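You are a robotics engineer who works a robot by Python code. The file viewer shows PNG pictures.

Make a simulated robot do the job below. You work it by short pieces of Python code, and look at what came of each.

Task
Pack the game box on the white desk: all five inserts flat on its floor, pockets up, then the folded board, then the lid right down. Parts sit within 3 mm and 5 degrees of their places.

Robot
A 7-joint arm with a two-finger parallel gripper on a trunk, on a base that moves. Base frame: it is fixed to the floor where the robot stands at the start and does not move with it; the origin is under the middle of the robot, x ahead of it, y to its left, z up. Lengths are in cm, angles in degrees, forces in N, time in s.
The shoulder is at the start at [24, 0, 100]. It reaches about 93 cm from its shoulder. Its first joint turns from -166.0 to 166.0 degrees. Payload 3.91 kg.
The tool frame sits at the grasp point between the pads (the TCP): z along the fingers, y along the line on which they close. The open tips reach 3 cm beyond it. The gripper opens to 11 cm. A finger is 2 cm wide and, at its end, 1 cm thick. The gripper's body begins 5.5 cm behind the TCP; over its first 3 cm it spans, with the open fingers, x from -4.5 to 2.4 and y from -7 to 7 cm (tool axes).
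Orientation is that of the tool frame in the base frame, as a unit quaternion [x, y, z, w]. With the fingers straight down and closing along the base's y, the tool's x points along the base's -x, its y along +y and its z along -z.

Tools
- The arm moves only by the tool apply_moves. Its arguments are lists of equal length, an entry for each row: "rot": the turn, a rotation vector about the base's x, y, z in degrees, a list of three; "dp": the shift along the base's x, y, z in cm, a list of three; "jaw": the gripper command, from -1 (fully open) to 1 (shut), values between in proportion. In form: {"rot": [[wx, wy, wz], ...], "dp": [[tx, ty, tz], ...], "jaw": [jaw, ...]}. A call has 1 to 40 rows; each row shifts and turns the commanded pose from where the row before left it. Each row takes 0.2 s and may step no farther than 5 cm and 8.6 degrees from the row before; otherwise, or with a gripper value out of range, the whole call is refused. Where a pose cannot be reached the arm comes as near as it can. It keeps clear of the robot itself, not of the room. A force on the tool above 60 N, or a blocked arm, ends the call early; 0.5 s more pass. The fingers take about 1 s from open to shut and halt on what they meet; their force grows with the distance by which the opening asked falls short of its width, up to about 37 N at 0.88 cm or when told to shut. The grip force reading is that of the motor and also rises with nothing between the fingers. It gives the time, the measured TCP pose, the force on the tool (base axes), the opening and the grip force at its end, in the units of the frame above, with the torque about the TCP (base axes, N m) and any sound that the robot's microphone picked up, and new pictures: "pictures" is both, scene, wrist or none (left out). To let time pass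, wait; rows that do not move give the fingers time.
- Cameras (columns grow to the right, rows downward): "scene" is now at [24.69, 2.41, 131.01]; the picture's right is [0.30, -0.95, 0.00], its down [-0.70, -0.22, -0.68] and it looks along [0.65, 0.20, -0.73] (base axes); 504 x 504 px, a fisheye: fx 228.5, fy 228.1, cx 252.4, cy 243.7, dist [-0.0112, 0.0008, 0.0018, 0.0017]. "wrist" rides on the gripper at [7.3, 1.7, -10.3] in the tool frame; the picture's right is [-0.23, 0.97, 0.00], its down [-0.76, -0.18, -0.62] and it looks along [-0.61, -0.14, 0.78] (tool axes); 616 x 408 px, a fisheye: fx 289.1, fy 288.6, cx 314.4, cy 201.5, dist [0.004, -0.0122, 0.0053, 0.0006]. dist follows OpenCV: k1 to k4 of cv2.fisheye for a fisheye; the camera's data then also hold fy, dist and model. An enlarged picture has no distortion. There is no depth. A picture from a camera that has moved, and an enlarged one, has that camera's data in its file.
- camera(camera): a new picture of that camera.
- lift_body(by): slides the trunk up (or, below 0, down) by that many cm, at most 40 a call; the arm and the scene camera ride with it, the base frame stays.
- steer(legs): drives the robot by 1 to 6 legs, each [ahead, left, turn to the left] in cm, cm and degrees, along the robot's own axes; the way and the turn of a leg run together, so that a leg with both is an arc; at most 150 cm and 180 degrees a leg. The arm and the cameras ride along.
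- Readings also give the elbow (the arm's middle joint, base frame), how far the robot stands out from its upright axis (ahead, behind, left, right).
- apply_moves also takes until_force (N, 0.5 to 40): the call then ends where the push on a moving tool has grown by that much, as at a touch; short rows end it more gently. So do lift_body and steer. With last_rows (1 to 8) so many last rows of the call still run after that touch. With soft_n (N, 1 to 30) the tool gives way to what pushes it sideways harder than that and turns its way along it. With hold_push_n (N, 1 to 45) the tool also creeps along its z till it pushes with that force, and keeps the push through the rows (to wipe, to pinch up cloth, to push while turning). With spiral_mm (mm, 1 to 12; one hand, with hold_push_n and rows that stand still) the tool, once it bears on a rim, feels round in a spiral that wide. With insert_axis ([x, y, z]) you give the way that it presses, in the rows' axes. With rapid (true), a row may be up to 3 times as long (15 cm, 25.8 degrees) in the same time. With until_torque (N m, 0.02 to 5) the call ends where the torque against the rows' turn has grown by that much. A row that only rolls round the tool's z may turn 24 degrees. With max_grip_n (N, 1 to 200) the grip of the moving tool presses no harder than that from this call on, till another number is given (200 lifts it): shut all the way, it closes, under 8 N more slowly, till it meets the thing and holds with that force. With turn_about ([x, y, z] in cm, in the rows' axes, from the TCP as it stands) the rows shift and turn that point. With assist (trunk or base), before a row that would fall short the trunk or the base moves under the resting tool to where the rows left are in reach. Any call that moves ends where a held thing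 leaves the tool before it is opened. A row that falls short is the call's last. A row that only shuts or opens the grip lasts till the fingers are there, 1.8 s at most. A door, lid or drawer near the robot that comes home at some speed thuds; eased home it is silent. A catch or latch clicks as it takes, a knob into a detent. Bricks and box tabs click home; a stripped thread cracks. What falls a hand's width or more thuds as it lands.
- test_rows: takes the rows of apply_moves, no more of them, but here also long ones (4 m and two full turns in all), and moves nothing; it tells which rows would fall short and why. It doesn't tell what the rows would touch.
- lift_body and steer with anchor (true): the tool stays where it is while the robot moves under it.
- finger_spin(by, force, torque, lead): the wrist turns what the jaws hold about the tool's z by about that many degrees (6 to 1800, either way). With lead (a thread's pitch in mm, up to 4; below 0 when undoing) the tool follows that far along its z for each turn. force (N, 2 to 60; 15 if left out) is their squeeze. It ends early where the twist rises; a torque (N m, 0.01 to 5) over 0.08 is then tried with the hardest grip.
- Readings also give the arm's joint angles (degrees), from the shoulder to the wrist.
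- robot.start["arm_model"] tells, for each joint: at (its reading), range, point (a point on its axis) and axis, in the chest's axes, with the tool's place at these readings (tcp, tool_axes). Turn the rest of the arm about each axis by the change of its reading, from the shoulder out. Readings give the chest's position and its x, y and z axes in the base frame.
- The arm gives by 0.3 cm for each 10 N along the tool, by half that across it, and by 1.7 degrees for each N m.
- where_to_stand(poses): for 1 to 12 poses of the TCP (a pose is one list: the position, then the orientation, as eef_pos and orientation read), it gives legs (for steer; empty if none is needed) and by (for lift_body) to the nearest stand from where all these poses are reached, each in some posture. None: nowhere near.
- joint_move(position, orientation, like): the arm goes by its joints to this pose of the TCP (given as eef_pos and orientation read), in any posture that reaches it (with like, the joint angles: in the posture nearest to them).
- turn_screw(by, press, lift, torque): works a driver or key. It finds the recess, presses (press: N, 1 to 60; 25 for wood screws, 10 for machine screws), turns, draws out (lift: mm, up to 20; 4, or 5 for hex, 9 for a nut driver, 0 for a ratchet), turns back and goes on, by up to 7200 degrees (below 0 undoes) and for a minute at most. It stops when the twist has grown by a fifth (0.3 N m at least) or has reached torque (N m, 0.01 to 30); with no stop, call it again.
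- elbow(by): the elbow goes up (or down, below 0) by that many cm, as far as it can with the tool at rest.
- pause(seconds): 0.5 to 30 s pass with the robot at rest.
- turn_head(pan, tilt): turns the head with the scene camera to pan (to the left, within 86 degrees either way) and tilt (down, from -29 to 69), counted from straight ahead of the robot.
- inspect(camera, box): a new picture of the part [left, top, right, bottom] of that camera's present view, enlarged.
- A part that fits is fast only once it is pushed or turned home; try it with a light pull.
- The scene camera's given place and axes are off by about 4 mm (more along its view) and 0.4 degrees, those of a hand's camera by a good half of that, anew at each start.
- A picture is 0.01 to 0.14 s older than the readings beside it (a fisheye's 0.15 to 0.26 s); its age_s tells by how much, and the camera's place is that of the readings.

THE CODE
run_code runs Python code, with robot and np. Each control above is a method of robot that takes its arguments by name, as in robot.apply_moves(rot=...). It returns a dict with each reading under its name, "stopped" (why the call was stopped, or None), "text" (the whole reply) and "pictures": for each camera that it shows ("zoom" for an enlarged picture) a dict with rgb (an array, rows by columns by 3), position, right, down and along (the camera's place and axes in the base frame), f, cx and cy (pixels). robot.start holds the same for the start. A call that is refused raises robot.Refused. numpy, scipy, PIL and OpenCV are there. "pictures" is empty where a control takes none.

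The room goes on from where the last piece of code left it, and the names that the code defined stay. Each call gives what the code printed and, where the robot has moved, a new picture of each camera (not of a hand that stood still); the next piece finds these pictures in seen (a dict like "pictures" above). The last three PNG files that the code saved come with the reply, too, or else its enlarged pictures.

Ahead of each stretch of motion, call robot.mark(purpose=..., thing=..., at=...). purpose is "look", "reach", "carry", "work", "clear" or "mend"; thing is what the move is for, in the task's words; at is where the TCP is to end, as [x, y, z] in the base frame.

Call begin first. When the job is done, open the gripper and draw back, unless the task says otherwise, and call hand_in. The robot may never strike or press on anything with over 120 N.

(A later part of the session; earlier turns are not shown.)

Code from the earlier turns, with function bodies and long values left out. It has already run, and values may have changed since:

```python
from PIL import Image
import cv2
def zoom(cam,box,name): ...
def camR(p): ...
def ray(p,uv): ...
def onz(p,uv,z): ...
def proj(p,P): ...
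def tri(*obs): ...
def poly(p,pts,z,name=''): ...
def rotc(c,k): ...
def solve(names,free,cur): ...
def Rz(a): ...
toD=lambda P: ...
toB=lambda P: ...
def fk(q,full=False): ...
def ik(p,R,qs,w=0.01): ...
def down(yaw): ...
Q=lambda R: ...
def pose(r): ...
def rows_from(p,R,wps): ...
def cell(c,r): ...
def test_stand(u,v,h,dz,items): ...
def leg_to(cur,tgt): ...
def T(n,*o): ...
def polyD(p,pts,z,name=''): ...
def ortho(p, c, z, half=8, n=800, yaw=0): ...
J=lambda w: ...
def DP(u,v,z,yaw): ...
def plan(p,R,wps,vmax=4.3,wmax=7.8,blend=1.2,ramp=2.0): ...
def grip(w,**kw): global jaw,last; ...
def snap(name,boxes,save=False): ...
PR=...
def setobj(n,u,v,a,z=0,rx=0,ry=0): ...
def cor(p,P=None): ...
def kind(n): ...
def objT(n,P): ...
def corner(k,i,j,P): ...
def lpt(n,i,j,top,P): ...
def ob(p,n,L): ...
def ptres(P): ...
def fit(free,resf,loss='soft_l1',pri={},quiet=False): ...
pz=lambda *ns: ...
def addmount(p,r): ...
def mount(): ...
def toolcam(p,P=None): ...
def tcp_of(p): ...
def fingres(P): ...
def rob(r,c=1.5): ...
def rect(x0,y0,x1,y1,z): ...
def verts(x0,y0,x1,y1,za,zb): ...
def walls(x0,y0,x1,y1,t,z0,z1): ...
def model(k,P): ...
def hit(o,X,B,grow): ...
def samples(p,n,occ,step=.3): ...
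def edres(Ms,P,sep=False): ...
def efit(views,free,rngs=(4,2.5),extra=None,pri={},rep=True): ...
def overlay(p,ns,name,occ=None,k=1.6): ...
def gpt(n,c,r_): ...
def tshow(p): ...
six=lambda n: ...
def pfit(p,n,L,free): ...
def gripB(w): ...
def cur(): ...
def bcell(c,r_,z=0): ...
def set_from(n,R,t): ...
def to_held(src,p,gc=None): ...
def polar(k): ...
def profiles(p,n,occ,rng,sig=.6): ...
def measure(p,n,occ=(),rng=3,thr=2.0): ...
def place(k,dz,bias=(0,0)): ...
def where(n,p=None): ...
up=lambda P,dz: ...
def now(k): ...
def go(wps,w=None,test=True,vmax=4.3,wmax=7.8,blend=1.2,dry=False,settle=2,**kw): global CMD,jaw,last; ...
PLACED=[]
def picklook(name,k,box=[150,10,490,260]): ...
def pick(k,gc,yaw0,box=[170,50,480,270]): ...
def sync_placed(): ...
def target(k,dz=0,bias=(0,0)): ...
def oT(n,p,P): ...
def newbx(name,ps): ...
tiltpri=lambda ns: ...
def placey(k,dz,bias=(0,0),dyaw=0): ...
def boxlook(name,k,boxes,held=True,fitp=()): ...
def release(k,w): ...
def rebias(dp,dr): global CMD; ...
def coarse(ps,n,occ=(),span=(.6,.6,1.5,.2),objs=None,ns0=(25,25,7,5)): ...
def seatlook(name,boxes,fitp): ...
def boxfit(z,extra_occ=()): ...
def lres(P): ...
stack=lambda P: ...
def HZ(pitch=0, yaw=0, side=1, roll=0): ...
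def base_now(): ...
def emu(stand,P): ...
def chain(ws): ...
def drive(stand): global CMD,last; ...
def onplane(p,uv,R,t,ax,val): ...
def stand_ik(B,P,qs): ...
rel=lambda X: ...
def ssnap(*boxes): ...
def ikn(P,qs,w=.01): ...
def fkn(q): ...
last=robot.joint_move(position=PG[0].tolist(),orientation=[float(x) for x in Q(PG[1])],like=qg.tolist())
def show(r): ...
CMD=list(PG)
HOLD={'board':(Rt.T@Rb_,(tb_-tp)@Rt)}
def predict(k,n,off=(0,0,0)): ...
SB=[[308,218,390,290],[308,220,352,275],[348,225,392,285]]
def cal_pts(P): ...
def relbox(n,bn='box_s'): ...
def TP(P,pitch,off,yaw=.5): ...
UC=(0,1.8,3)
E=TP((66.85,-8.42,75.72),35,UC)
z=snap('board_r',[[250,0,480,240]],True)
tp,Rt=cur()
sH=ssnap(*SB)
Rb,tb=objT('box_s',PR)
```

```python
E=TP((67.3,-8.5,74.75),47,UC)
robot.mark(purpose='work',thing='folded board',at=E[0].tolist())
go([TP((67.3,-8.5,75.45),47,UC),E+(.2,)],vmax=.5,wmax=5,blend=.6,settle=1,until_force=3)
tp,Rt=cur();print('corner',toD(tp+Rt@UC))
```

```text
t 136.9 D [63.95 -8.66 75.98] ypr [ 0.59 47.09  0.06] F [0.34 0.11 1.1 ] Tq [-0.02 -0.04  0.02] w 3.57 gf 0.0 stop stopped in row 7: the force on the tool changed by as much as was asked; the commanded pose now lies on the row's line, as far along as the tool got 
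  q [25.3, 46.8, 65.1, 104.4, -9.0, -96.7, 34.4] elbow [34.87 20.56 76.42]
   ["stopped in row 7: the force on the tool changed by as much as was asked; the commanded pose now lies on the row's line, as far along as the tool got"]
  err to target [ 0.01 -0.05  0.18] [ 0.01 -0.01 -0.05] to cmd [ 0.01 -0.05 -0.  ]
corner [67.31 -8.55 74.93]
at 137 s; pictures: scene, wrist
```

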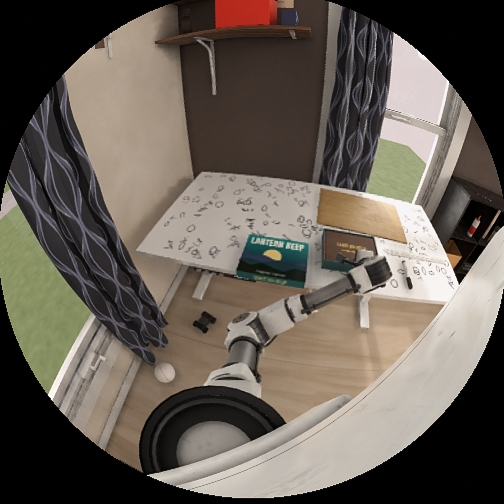

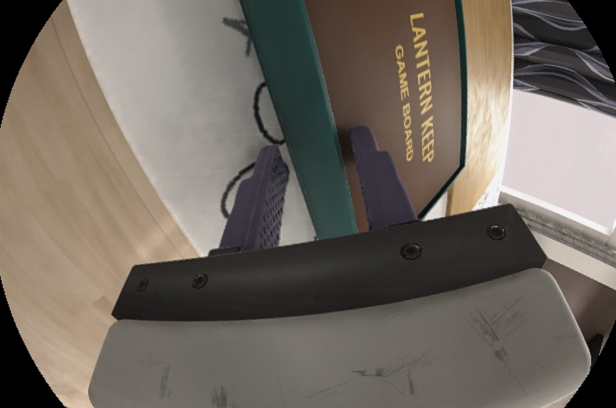

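```python
a=(CMD[0]+toB([0,0,-.12]),CMD[1]);b=(CMD[0]+toB([.3,.27,-.13]),CMD[1])
go([a+(.12,),b],vmax=.15,blend=.4,settle=2)
tp,Rt=cur();print('corner',toD(tp+Rt@UC))
def boardcheck():
    global sH
    sH=ssnap(*SB)
    efit([(p,['box'],['board_s']+PLACED) for p in sH[:2]],pz('box_s'),rngs=(4,2))
    coarse(sH[1:2],'board_s',['box'],(.35,.35,1,0))
    efit([(p,['board_s'],['box']) for p in sH],pz('board_s'),rngs=(3,2));relbox('board_s')
    overlay(sH[1],['box','board_s'],'o1.png',['box','board_s']+PLACED);overlay(sH[2],['box','board_s'],'o2.png',['box','board_s']+PLACED)
boardcheck()
```

```text
t 138.3 D [64.13 -8.22 75.88] ypr [ 0.43 46.99 -0.03] F [-0.14 -0.48  2.  ] Tq [-0.01 -0.06 -0.03] w 3.65 gf 0.3 stop None 
  q [24.8, 46.8, 65.1, 104.2, -9.1, -96.2, 34.8] elbow [34.83 21.16 76.31]
   ['mean force: [-1.03, -1.01, 2.25]']
  err to target [-0.07  0.03  0.24] [ 0.02 -0.02 -0.04] to cmd [-0.07  0.03  0.24]
corner [67.53 -8.21 75.05]
rms 0.33 977
box_s.u 74.668(0.009), box_s.v -8.402(0.006), box_s.a 0.411(0.050)
[('box', 593, 0.66), ('box', 384, 0.47)]
coarse board_s [0.15 0.33 0.17 0.  ]
rms 0.29 337
board_s.u 74.651(0.015), board_s.v -8.249(0.010), board_s.a -0.183(0.104)
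[('board_s', 166, 0.28), ('board_s', 98, 0.41), ('board_s', 73, 0.33)]
board_s centre (right, far, up) [-0.15 -0.02  3.31] rot [ 0.    0.   -0.59]
   bottom corners nl nr fr fl [[-10.44, -8.01, 3.31], [9.96, -8.22, 3.31], [10.13, 7.98, 3.31], [-10.27, 8.19, 3.31]]
at 138 s; pictures: scene, wrist, o1.png, o2.png
```

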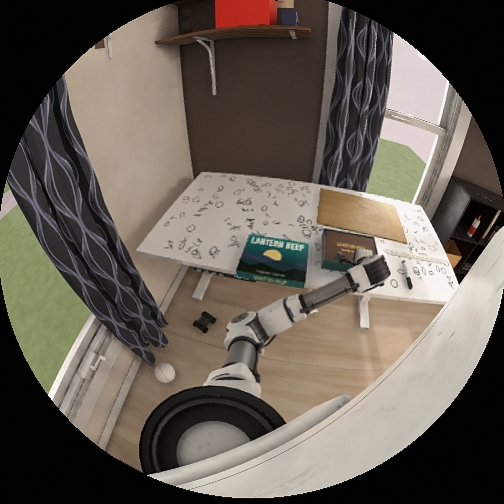

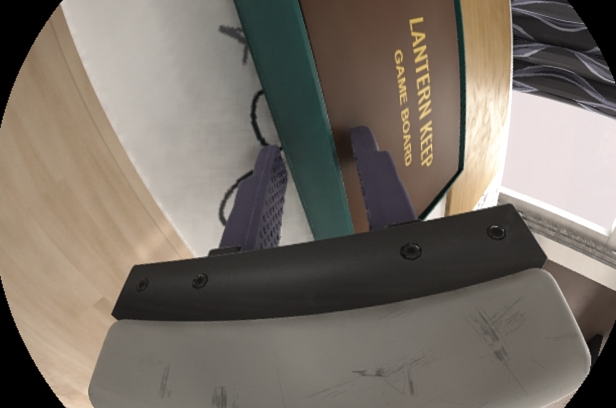

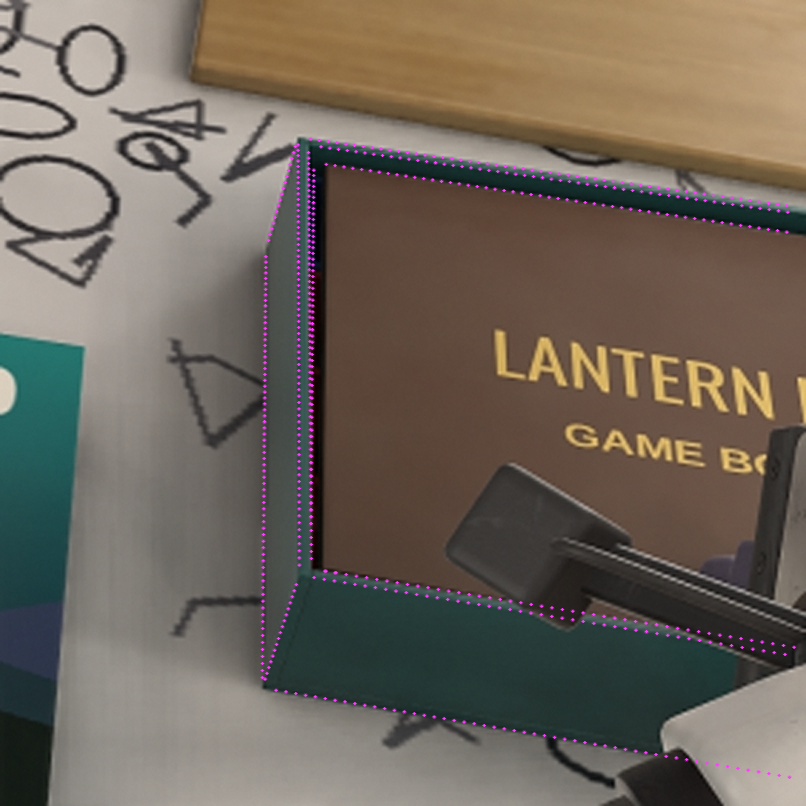

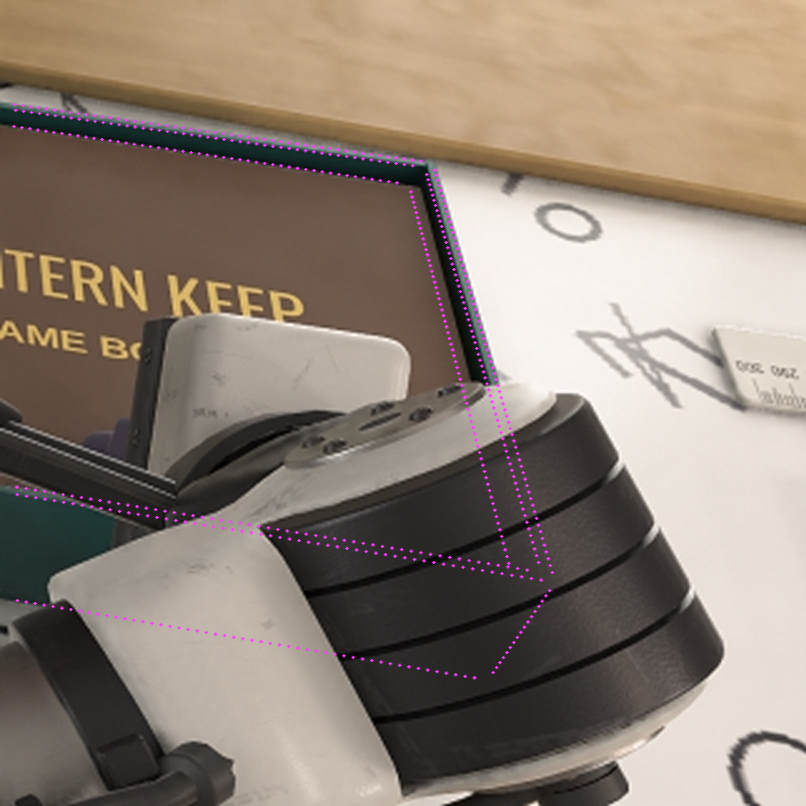

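```python
setobj('box_s',74.70,-8.41,.48,0)
f16=lambda u,v:((u+.5)/1.6-.5,(v+.5)/1.6-.5)
pfit(sH[1],'board_s',[(-1,1,1,*f16(325.5,164))],['board_s.u','board_s.v']) if PR.update({'board_s.a':-.35}) is None else 0
efit([(p,['board_s'],['box']) for p in sH],pz('board_s'),rngs=(2.5,2));relbox('board_s')
overlay(sH[1],['box','board_s'],'o1.png',['box','board_s']+PLACED)
LG=(toB([51.7,19.1,72.63]),HZ(0,.3))
ws=[TP((66.6,-8.2,76.8),46,UC),(toB([56,-4,77]),HZ(25,.4)),(toB([50,6,73.8]),HZ(5,.3)),(toB([50,19.1,72.63]),HZ(0,.3)),LG]
print(chain(ws))
```

```text
rms 0.27 455
board_s.u 74.647(0.015), board_s.v -8.566(0.007), board_s.a -0.351(0.075)
[('board_s', 227, 0.29), ('board_s', 147, 0.25), ('board_s', 81, 0.12)]
board_s centre (right, far, up) [ 0.16 -0.05  3.31] rot [ 0.    0.   -0.83]
   bottom corners nl nr fr fl [[-10.16, -8.01, 3.31], [10.24, -8.3, 3.31], [10.47, 7.9, 3.31], [-9.93, 8.19, 3.31]]
    every row is in reach
[[ 25.  47.  65. 107.  -9. -99.  35.   0.]
 [  2.  37.  91. 127.  18. -90.  31.   0.]
 [-30.  51. 131. 135.  47. -77.   6.   0.]
 [-46.  68. 138. 134.  57. -63. -15.   0.]
 [-45.  67. 135. 132.  55. -62. -15.   0.]]
at 138 s; pictures: scene, wrist, o1.png
```

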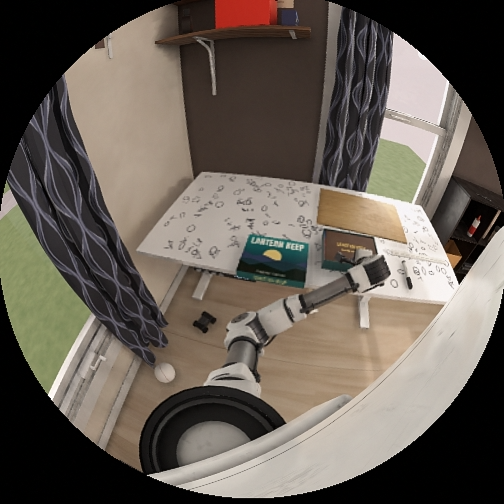

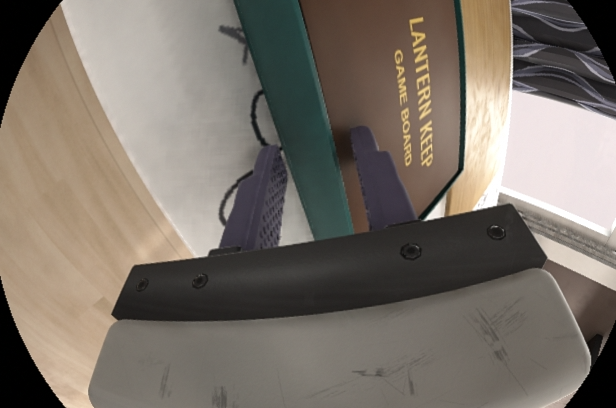

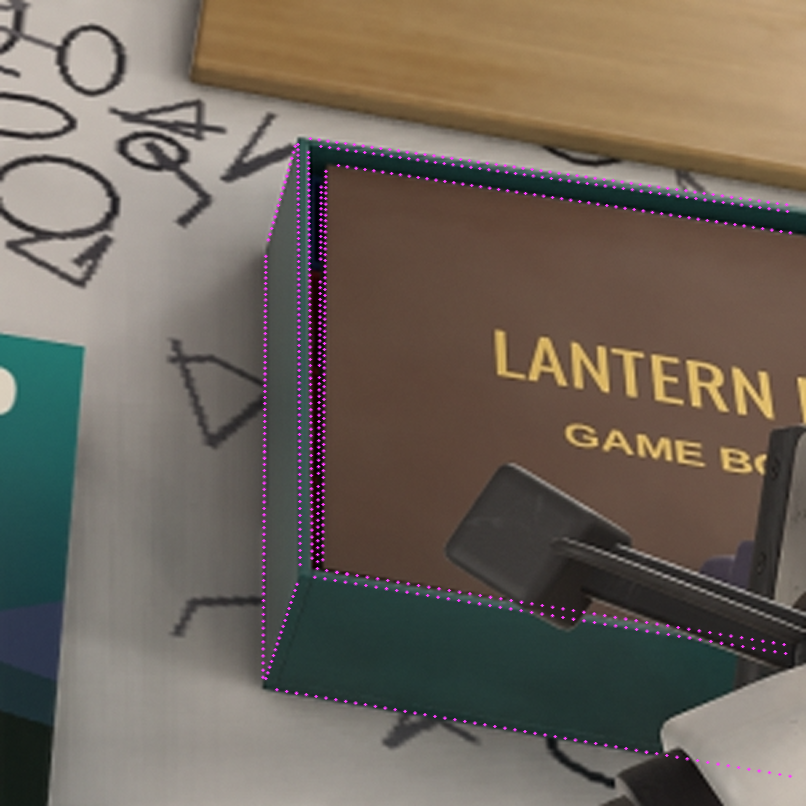

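```python
robot.mark(purpose='reach',thing='lid',at=toB([53.2,19.1,72.63]).tolist())
ws=[TP((66.8,-8.2,77.2),46,UC)+(1.5,),(toB([54,-5,77.5]),HZ(25,.4)),(toB([50.3,6,73.8]),HZ(5,.3)),(toB([50.6,18.6,72.63]),HZ(0,.3)),LG+(.6,)]
go(ws,w=4.8,vmax=3.2,wmax=6.5)
lg=snap('lid_g0',[[200,0,420,245],[245,0,385,135],[235,100,400,215]],False);tshow(lg[0])
setobj('lid_a',64.95,19.1,.3,70.96)
efit([(p,['lid_a'],[]) for p in lg],['lid_a.u','lid_a.z','lid_a.rx'],rngs=(10,5,2))
overlay(lg[0],['lid_a'],'o1.png')
sL=ssnap([228,225,318,318],[250,268,290,308]);sBox=ssnap(*SB)
efit([(sL[0],['lid_s'],[])],pz('lid_s'),rngs=(3,2));overlay(sL[0],['lid_s'],'o2.png');overlay(sBox[0],['box','board_s'],'o3.png',['box','board_s']+PLACED)
```

```text
t 142.2 D [51.67 18.94 72.74] ypr [-0.06  0.1   0.13] F [-0.15 -0.17 -0.4 ] Tq [ 0.02 -0.02 -0.04] w 4.85 gf 0.1 stop None 
  q [-46.7, 65.2, 134.8, 131.8, 55.7, -59.9, -13.1] elbow [11.4  47.5  82.59]
   ['mean force: [0.42, 0.3, 0.15]']
  err to target [-0.16 -0.05  0.09] [-0.02 -0.04 -0.31] to cmd [-0.16 -0.05  0.09]
tcp from cam [51.54 19.05 72.72] [-90.01  -0.02  90.04]
rms 0.23 462
lid_a.u 64.731(0.022), lid_a.z 70.986(0.003), lid_a.rx -0.082(0.027)
[('lid_a', 209, 0.38), ('lid_a', 106, 0.51), ('lid_a', 147, 0.28)]
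rms 0.13 361
lid_s.u 64.956(0.012), lid_s.v 19.033(0.011), lid_s.a 0.060(0.080)
[('lid_s', 361, 0.1)]
at 142 s; pictures: scene, wrist, o1.png, o2.png, o3.png
```

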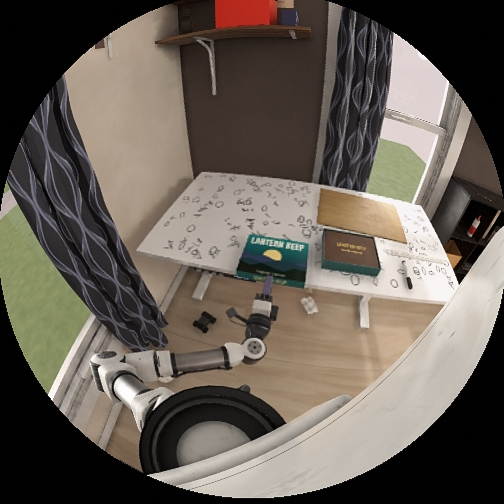

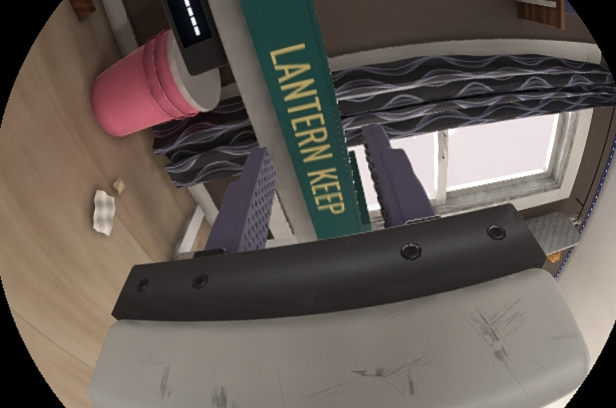

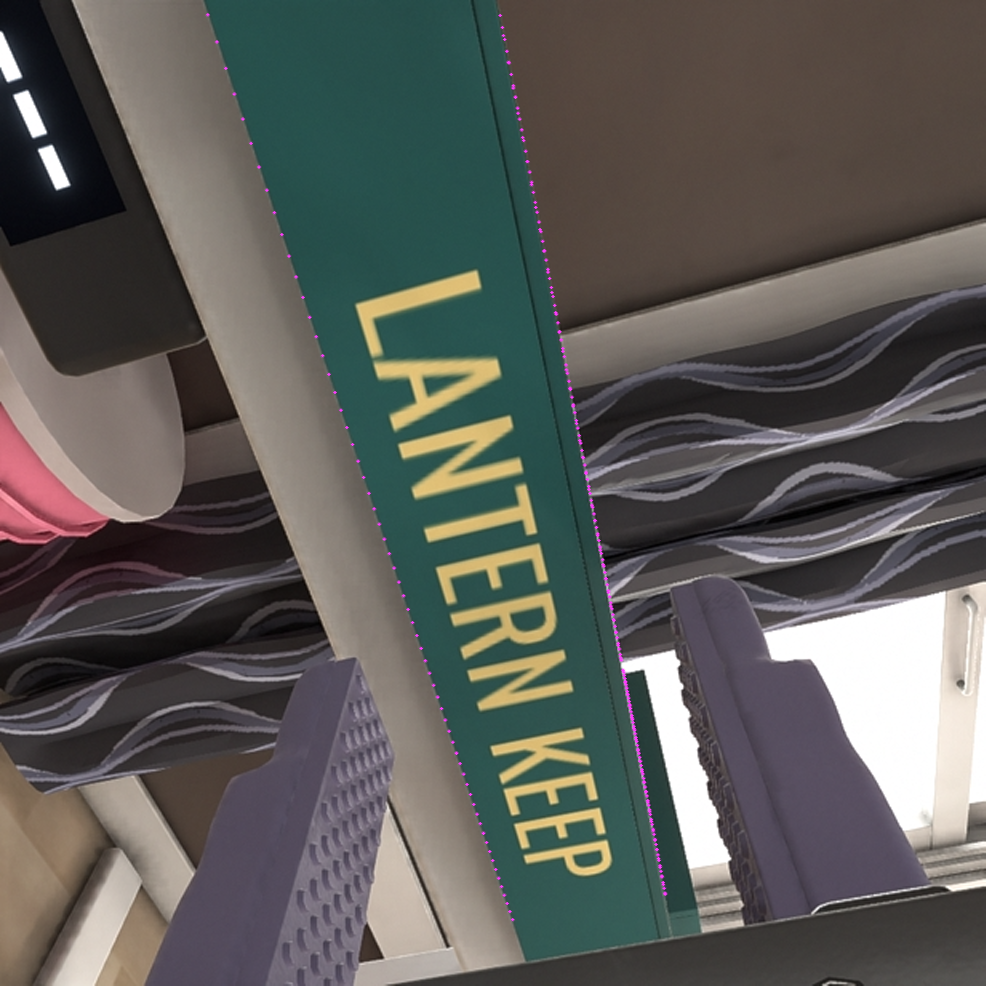

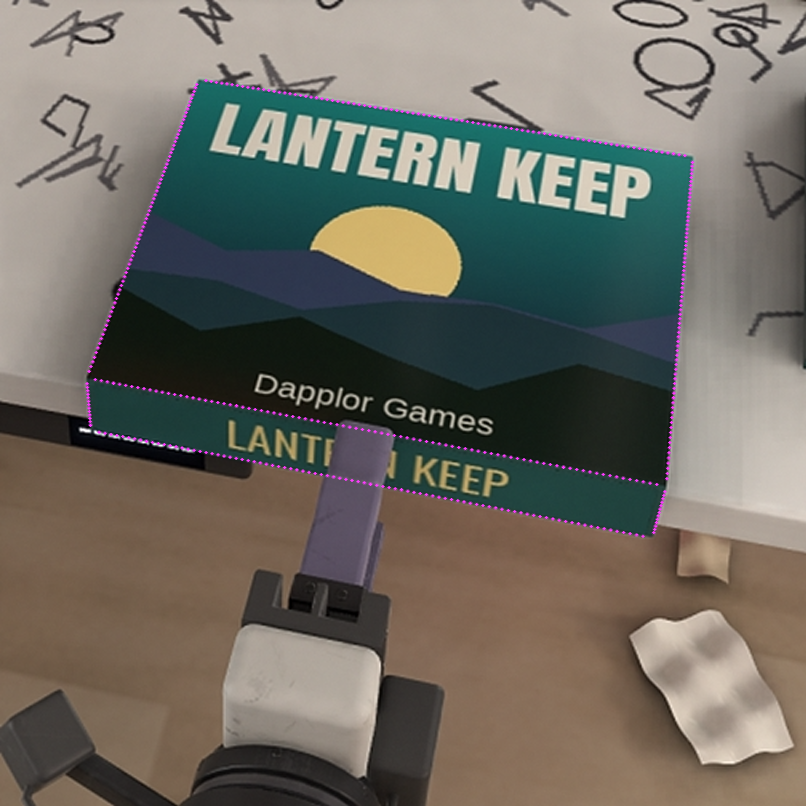

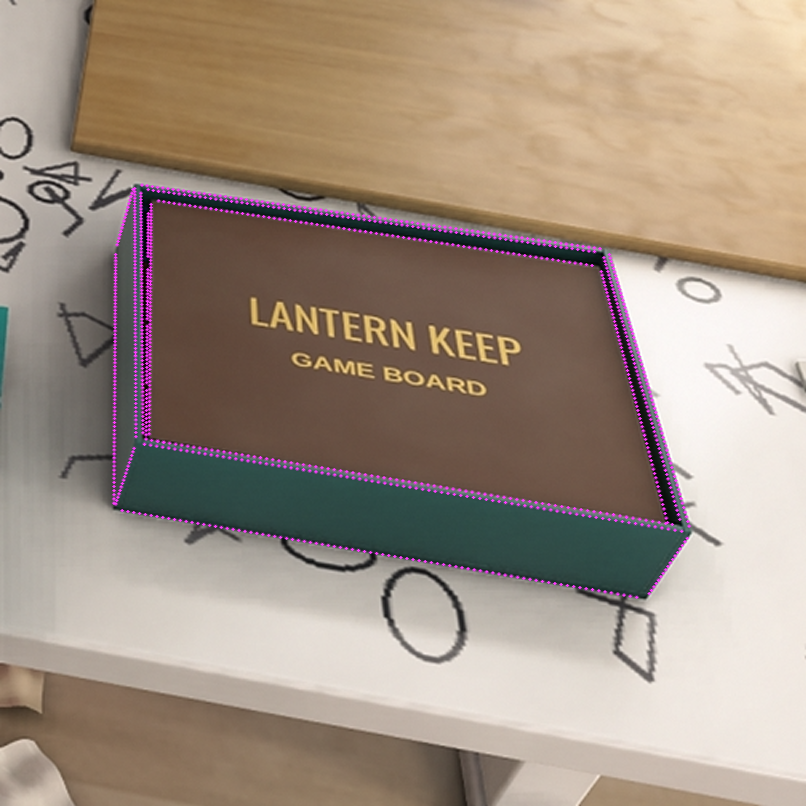

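```python
go([(toB([53.08,19.1,72.6]),HZ(0,.35))],vmax=.6,blend=.7)
def liddepth(name):
    z=snap(name,[[200,0,420,245],[245,0,385,135],[245,105,385,205]],False);tshow(z[0])
    efit([(p,['lid_a'],[]) for p in z],['lid_a.u','lid_a.z','lid_a.rx','lid_a.ry'],rngs=(8,4,2),rep=False)
    tp,Rt=tcp_of(z[0]);R,t=objT('lid_a',PR);x=(R@[0,-PR['lidW']/2,PR['lidH']/2]+t-tp)@Rt;print('near face centre in tool',x,'depth',3-x[2]);return z
lg1=liddepth('lid_g1');overlay(lg1[2],['lid_a'],'o1.png')
```

```text
t 143.5 D [53.12 18.93 72.61] ypr [-0.06  0.1   0.13] F [ 0.26 -0.91 -0.2 ] Tq [0.02 0.01 0.  ] w 4.85 gf 0.1 stop None 
  q [-45.1, 64.4, 132.7, 129.9, 54.2, -59.1, -12.9] elbow [12.67 47.44 82.19]
   ['mean force: [-0.02, 0.21, 0.23]']
  err to target [ 0.03 -0.27  0.01] [ 0.15 -0.05 -0.25] to cmd [ 0.03 -0.27  0.01]
tcp from cam [53.11 18.83 72.61] [-89.9    0.15  90.05]
rms 0.29 236
lid_a.u 63.819(0.019), lid_a.z 68.358(0.010), lid_a.rx 0.062(0.039), lid_a.ry 17.557(0.073)
near face centre in tool [0.22 0.07 2.53] depth 0.4688319986604488
at 144 s; pictures: scene, wrist, o1.png
```

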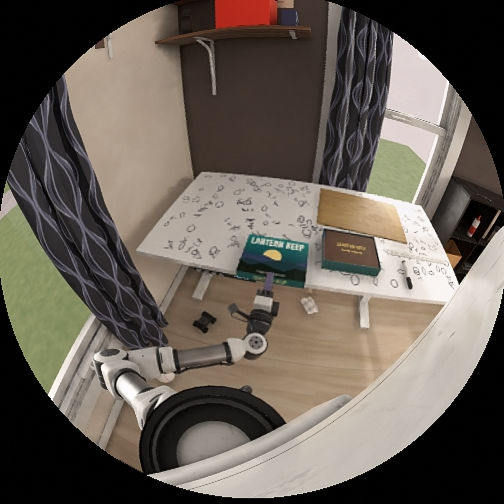

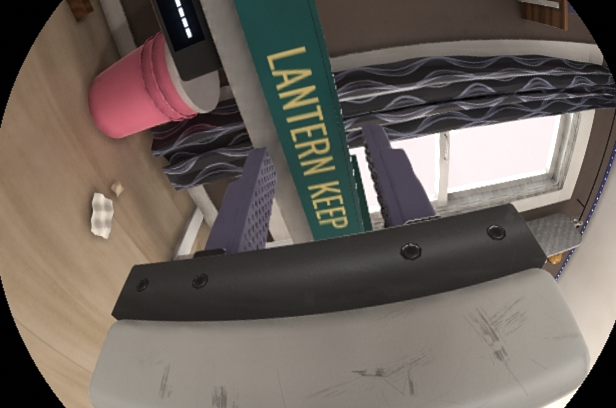

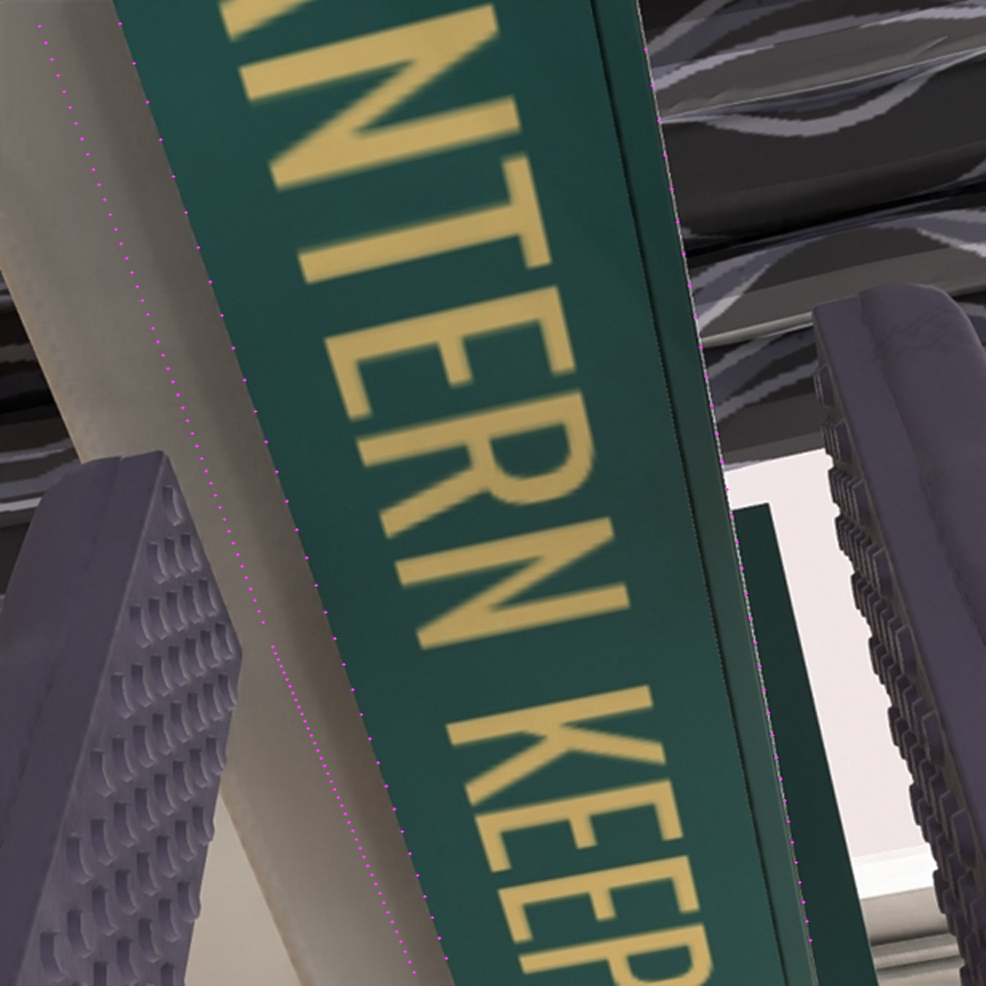

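```python
setobj('lid_a',64.73,19.05,.1,70.98)
def liddepth(name,z=None):
    z=z or snap(name,[[200,0,420,245],[245,0,385,135],[245,105,385,205]],False)
    efit([(p,['lid_a'],[]) for p in z],['lid_a.u','lid_a.z','lid_a.rx','lid_a.a'],rngs=(8,4,2),rep=False,pri={'lid_a.a':(PR['lid_a.a'],.2)})
    tp,Rt=tcp_of(z[0]);R,t=objT('lid_a',PR);x=(R@[0,-PR['lidW']/2,PR['lidH']/2]+t-tp)@Rt;print('near face centre in tool',x,'depth',3-x[2]);return z
liddepth('',lg1)
tc=toolcam(lg1[2]);print([onz(tc,f16(*uv),2.98) for uv in[(163,451),(812,307),(241,655)]])
def textspan(p,R,t,name):
    xs=np.arange(-7,7,.01);zs=np.arange(3.0,.3,-.01);X,Z=np.meshgrid(xs,zs)
    uv=proj(cor(p),np.c_[X.ravel(),0*X.ravel()-9.1,Z.ravel()]@R.T+t).astype(np.float32).reshape(*X.shape,2)
    im=cv2.remap(p['rgb'],uv[...,0],uv[...,1],cv2.INTER_LINEAR);y=im[...,0].astype(float)-im[...,2];th=(np.percentile(y,97)+np.percentile(y,30))/2
    m=y>th;c=np.where(m.sum(0)>15)[0];print(name,'text from %.3f to %.3f len %.3f'%(xs[c[0]],xs[c[-1]],xs[c[-1]]-xs[c[0]]));return im
ims=[textspan(p,*objT('lid_s',PR),'scene') for p in(sL[1],)]+[textspan(lg1[0],*objT('lid_a',PR),'wrist')]
Image.fromarray(np.vstack(ims)).save('o1.png')
```

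```text
rms 0.2 190
lid_a.u 64.851(0.020), lid_a.z 70.950(0.004), lid_a.rx 0.047(0.043), lid_a.a 0.051(0.167)
near face centre in tool [ 0.2  -0.01  2.64] depth 0.35817352442553574
[array([ 0.86, -2.54,  2.98]), array([0.86, 2.49, 2.98]), array([-1.09, -2.55,  2.98])]
scene text from -5.480 to 5.450 len 10.930
wrist text from -5.240 to 5.660 len 10.900
at 144 s; pictures: o1.png
```

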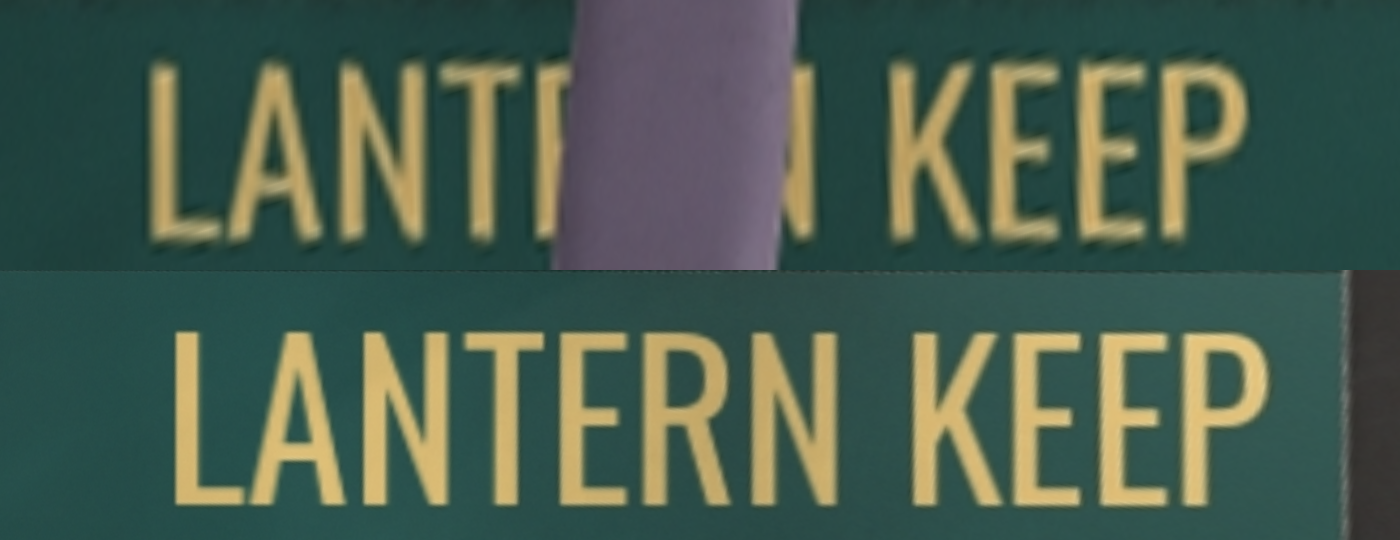

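```python
PR['lid_a.v']=18.83
grip(0)
lg2=liddepth('lid_g2');Image.fromarray(lg2[2]['rgb']).save('o1.png')
assert 3.0<last['width']<3.45
sL=ssnap([228,225,318,318]);efit([(sL[0],['lid_s'],[])],pz('lid_s'),rngs=(3,2))
tp,Rt=cur();PR['lid_a.a']=PR['lid_s.a'];R,t=objT('lid_a',PR);HOLD['lid']=(Rt.T@R,(t-tp)@Rt);print(HOLD['lid'][1])
robot.mark(purpose='carry',thing='lid',at=toB([62.7,-8.4,75]).tolist())
go([up(CMD,1.5)],vmax=.5,settle=2)
lg3=snap('lid_g3',[[200,0,420,245],[245,0,385,135],[245,105,385,205]]);Image.fromarray(lg3[2]['rgb']).save('o2.png')
sL=ssnap([228,222,318,315]);predict('lid','lid_s',(.1,.2,.03));print([round(PR[k],2) for k in six('lid_s')])
efit([(sL[0],['lid_s'],[])],pz('lid_s')+['lid_s.ry','lid_s.rx'],rngs=(5,3,2));overlay(sL[0],['lid_s'],'o3.png')
```

```text
t 144.5 D [53.1  18.97 72.63] ypr [0.01 0.05 0.06] F [-0.23 -0.45  0.  ] Tq [-0.02  0.11  0.03] w 3.24 gf 36.8 stop None 
  q [-45.1, 64.5, 132.7, 130.0, 54.2, -59.0, -12.9] elbow [12.04 47.56 82.14]
   ['mean force: [-0.09, -0.24, 0.27]']
rms 0.19 127
lid_a.u 64.777(0.028), lid_a.z 70.961(0.007), lid_a.rx 0.053(0.068), lid_a.a 0.016(0.189)
near face centre in tool [-0.05 -0.01  2.59] depth 0.41477961569728006
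rms 0.1 352
lid_s.u 64.957(0.012), lid_s.v 19.022(0.011), lid_s.a 0.042(0.080)
[('lid_s', 352, 0.09)]
[-0.07 -1.68 11.68]
t 146.2 D [53.03 19.1  74.26] ypr [0.07 0.23 0.03] F [-0.05 -0.19 -1.4 ] Tq [-0.01  0.16 -0.02] w 3.24 gf 36.8 stop None 
  q [-45.3, 65.7, 131.2, 132.2, 51.5, -59.2, -11.1] elbow [12.53 47.76 82.87]
   ['mean force: [0.05, 0.05, -0.99]']
  err to target [-0.03  0.17  0.1 ] [ 0.06  0.24 -0.29] to cmd [-0.03  0.17  0.1 ]
[np.float64(64.82), np.float64(19.41), np.float64(0.01), np.float64(72.5), np.float64(-0.02), np.float64(0.31)]
rms 0.08 352
lid_s.u 64.944(0.015), lid_s.v 19.177(0.013), lid_s.a 0.085(0.114), lid_s.ry 0.222(0.099), lid_s.rx -0.017(0.169)
[('lid_s', 352, 0.11)]
at 146 s; pictures: scene, wrist, o1.png, o2.png, o3.png
```

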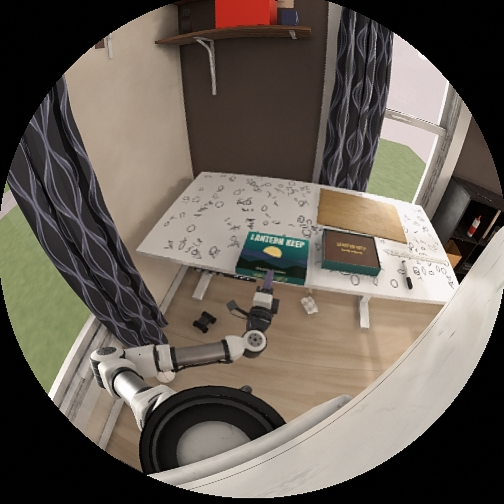

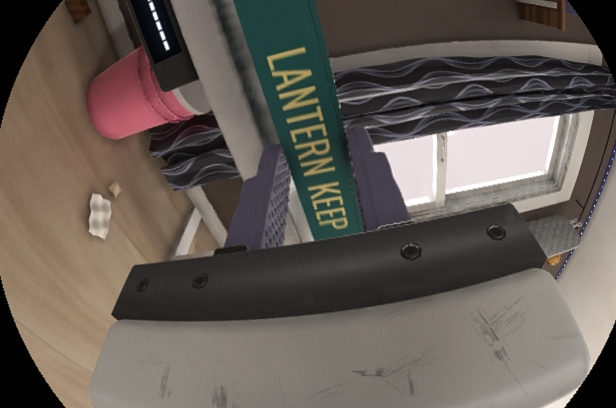

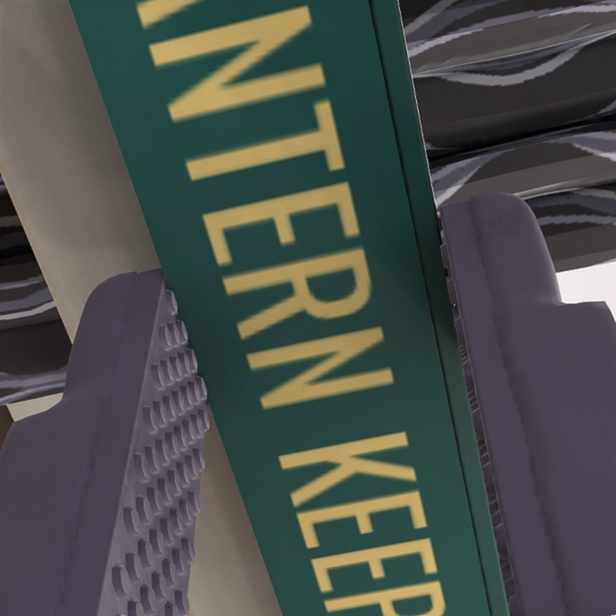

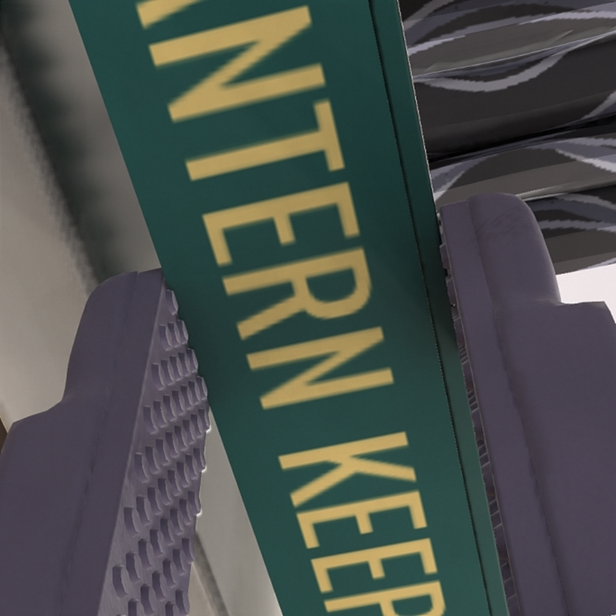

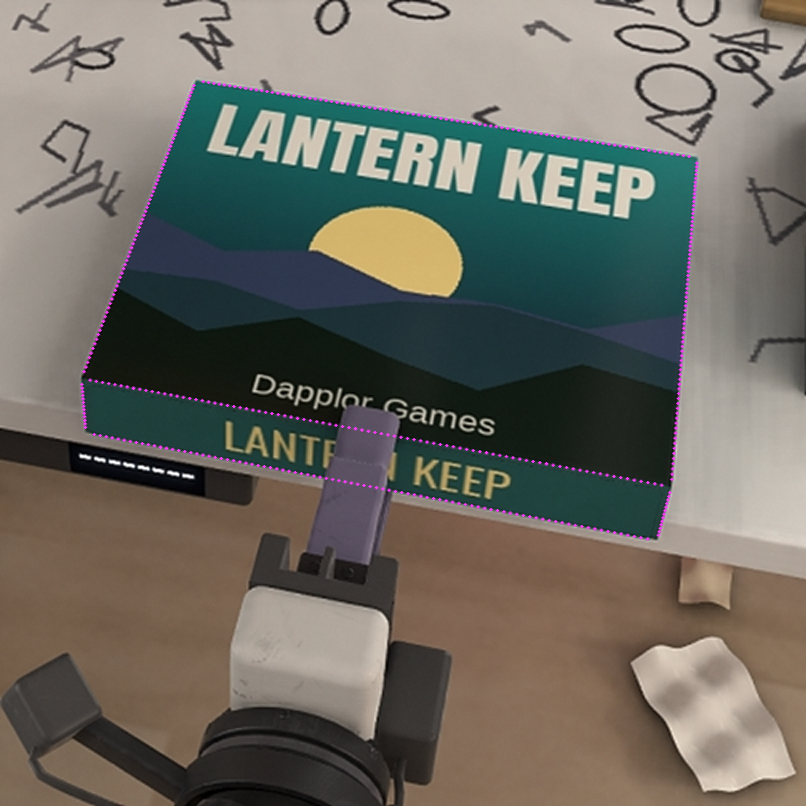

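```python
H=(toB([62.5,-8.42,77.5]),HZ(-.1,.55))
go([(toB([53.3,18.8,78.9]),HZ(0,.35))+(1.5,),(toB([62.2,-8.42,78.7]),HZ(-.1,.55)),H+(.45,)],vmax=2.2,blend=1.5)
SL=[[305,212,395,292],[308,214,352,275],[348,218,395,285]]
def lidlook(name,fitbox=True):
    global sH
    z=snap(name,[[130,0,400,250],[140,0,330,140],[245,105,385,205]]);tp,Rt=tcp_of(z[0])
    print('slip px',np.abs(z[2]['rgb'][120:420,260:380].astype(float)/z[2]['rgb'][120:420,260:380].mean()-lg3[2]['rgb'][120:420,260:380]/lg3[2]['rgb'][120:420,260:380].mean()).mean().round(3))
    predict('lid','lid_a');efit([(p,['lid_a'],['box']) for p in z],['lid_a.z','lid_a.rx'],rngs=(4,2),rep=False)
    if fitbox: efit([(p,['box'],['lid_a']+PLACED+['board_s']) for p in z[:2]],['box.u','box.z','box.rx'],rngs=(7,4,2),rep=False)
    relbox('lid_a','box')
    Rb,tb=objT('box',PR);Rs,ts=objT('box_s',PR);R,t=objT('lid_a',PR);M=Rs@Rb.T;set_from('lid_s',M@R,M@(t-tb)+ts)
    sH=ssnap(*SL);efit([(p,['lid_s'],[]) for p in sH],pz('lid_s'),rngs=(6,3,2));relbox('lid_s')
    overlay(z[0],['box','lid_a'],'o1.png',['box','lid_a','board_s']);overlay(sH[1],['box','lid_s'],'o2.png',['box','lid_s','board_s']);overlay(sH[2],['box','lid_s'],'o3.png',['box','lid_s','board_s']);return z
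z=lidlook('lid_p0')
```

```text
t 151.1 D [62.51 -8.6  77.48] ypr [ 0.3  -0.19 -0.26] F [-0.1   0.03 -2.1 ] Tq [0.   0.2  0.02] w 3.24 gf 37.0 stop None 
  q [11.7, 47.4, 97.0, 108.5, 41.4, -78.9, 7.3] elbow [32.21 26.08 75.09]
   ['mean force: [0.27, -0.11, -0.88]']
  err to target [ 0.03 -0.03 -0.09] [-0.26 -0.22 -0.21] to cmd [ 0.03 -0.03 -0.09]
slip px 0.03
rms 0.18 137
lid_a.z 75.788(0.005), lid_a.rx -0.308(0.051)
rms 0.2 174
box.u 74.209(0.023), box.z 0.158(0.012), box.rx -0.050(0.070)
lid_a centre (right, far, up) [0.06 0.01 4.65] rot [ 0.25 -0.26 -0.15]
   bottom corners nl nr fr fl [[-11.17, -9.06, 4.56], [11.23, -9.12, 4.66], [11.28, 9.08, 4.74], [-11.12, 9.14, 4.64]]
rms 0.3 914
lid_s.u 74.530(0.009), lid_s.v -8.419(0.006), lid_s.a 0.359(0.051)
[('lid_s', 432, 0.5), ('lid_s', 264, 0.41), ('lid_s', 218, 0.48)]
lid_s centre (right, far, up) [ 0.01 -0.17  4.65] rot [ 0.25 -0.26 -0.12]
   bottom corners nl nr fr fl [[-11.21, -9.25, 4.56], [11.19, -9.29, 4.66], [11.23, 8.91, 4.74], [-11.17, 8.95, 4.64]]
at 151 s; pictures: scene, wrist, o1.png, o2.png, o3.png
```

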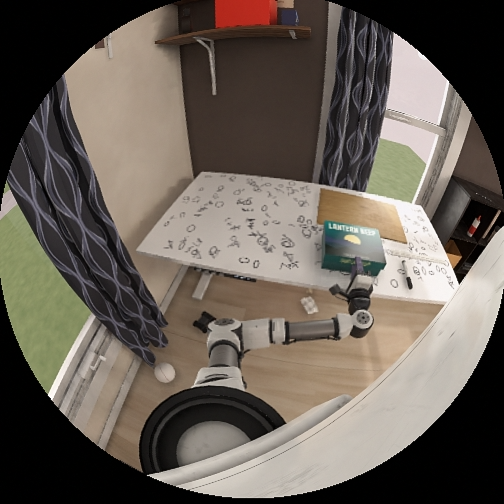

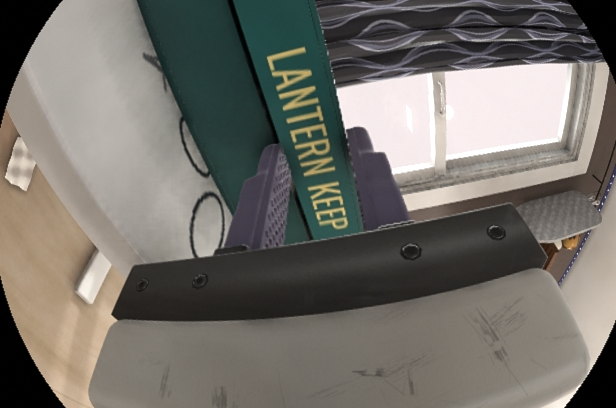

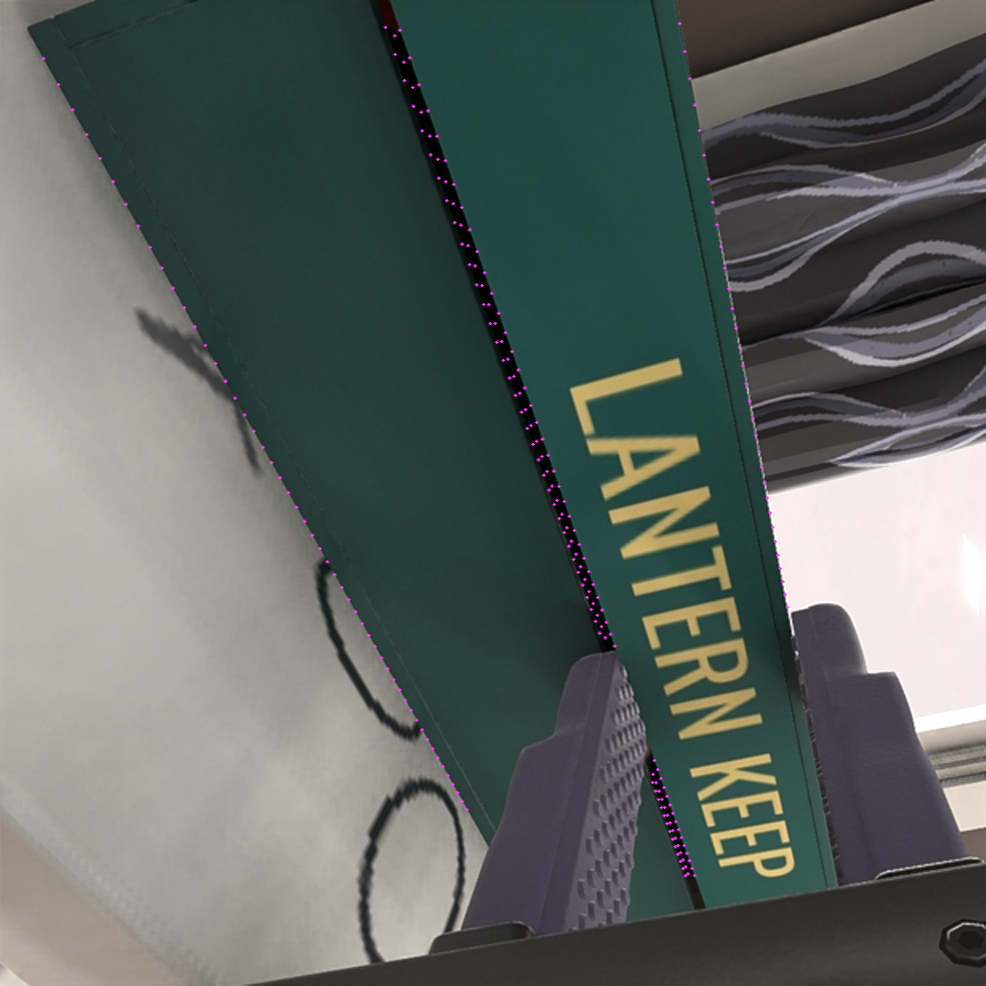

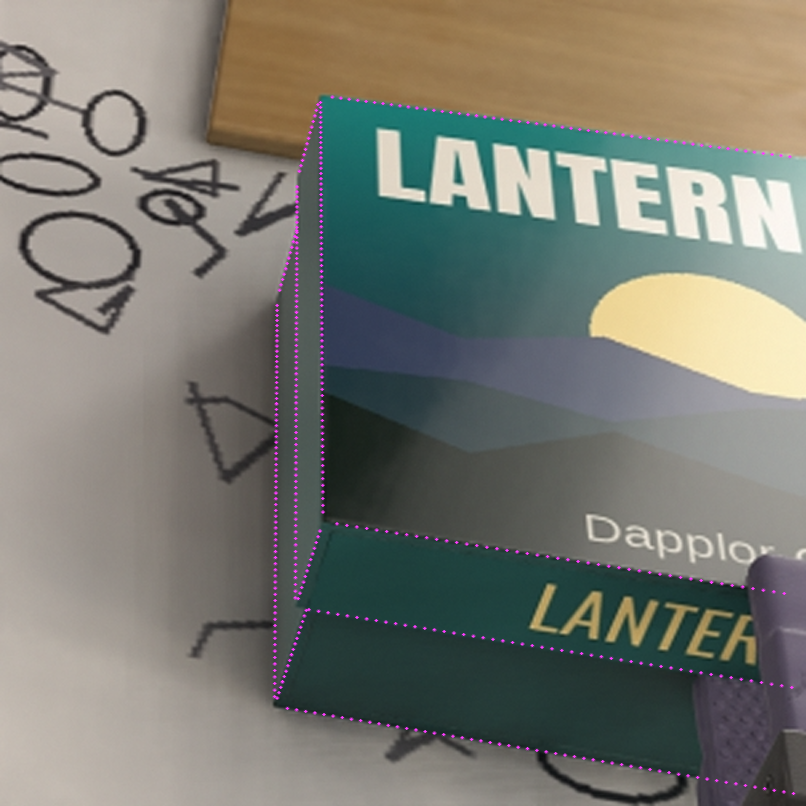

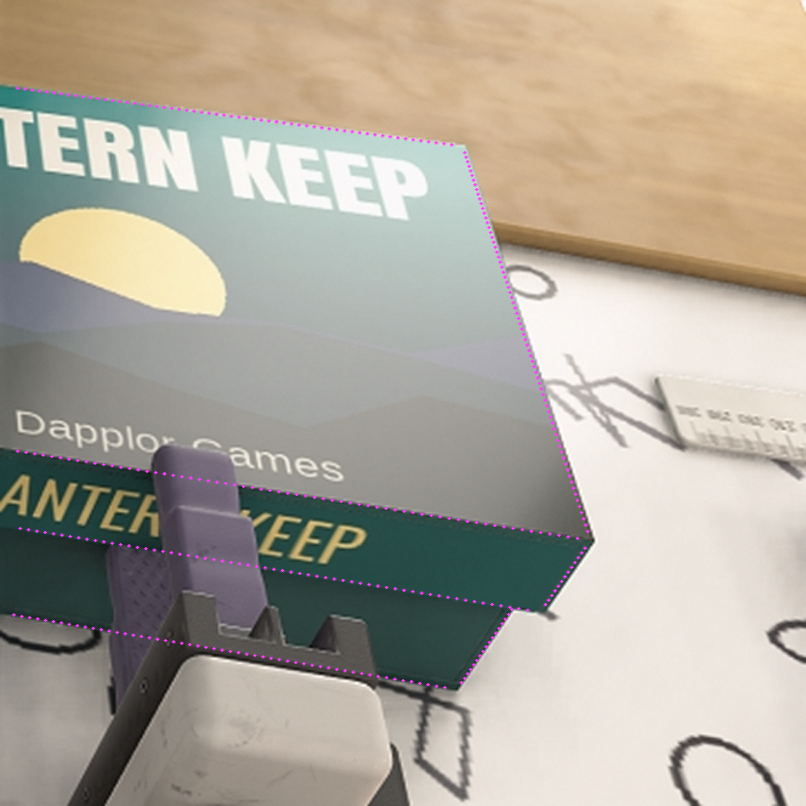

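```python
Rb,tb=objT('box',PR);print(onplane(z[0],f16(28,26),Rb,tb,2,0))
Hh=HZ(.1,.7,1,.15)
go([(toB([62.68,-8.41,77.4]),Hh)+(.12,),(toB([62.66,-8.41,76.0]),Hh)],vmax=.2,blend=.5,until_force=4,settle=2)
z=lidlook('lid_p1',False)
```

```text
[-10.75  -8.65   0.  ]
t 153.7 D [62.77 -8.46 76.  ] ypr [ 0.7  -0.    0.41] F [ 0.63  0.76 -0.4 ] Tq [ 0.04  0.04 -0.08] w 3.24 gf 37.1 stop None 
  q [11.6, 46.7, 97.8, 106.8, 42.4, -78.4, 6.4] elbow [32.03 25.85 74.78]
   ['mean force: [0.67, 0.27, -0.59]']
  err to target [ 0.02  0.05 -0.03] [ 0.19 -0.16  0.03] to cmd [ 0.02  0.05 -0.03]
slip px 0.042
rms 0.18 137
lid_a.z 74.297(0.005), lid_a.rx 0.318(0.050)
lid_a centre (right, far, up) [-0.13  0.15  3.16] rot [-0.01  0.37  0.23]
   bottom corners nl nr fr fl [[-11.29, -8.99, 3.23], [11.11, -8.9, 3.09], [11.04, 9.3, 3.09], [-11.36, 9.21, 3.23]]
rms 0.33 910
lid_s.u 74.714(0.009), lid_s.v -8.294(0.007), lid_s.a 0.525(0.052)
[('lid_s', 429, 0.47), ('lid_s', 269, 0.47), ('lid_s', 212, 0.55)]
lid_s centre (right, far, up) [-0.12  0.01  3.16] rot [-0.01  0.37  0.05]
   bottom corners nl nr fr fl [[-11.31, -9.09, 3.23], [11.09, -9.08, 3.09], [11.08, 9.12, 3.09], [-11.32, 9.11, 3.23]]
at 154 s; pictures: scene, wrist, o1.png, o2.png, o3.png
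```

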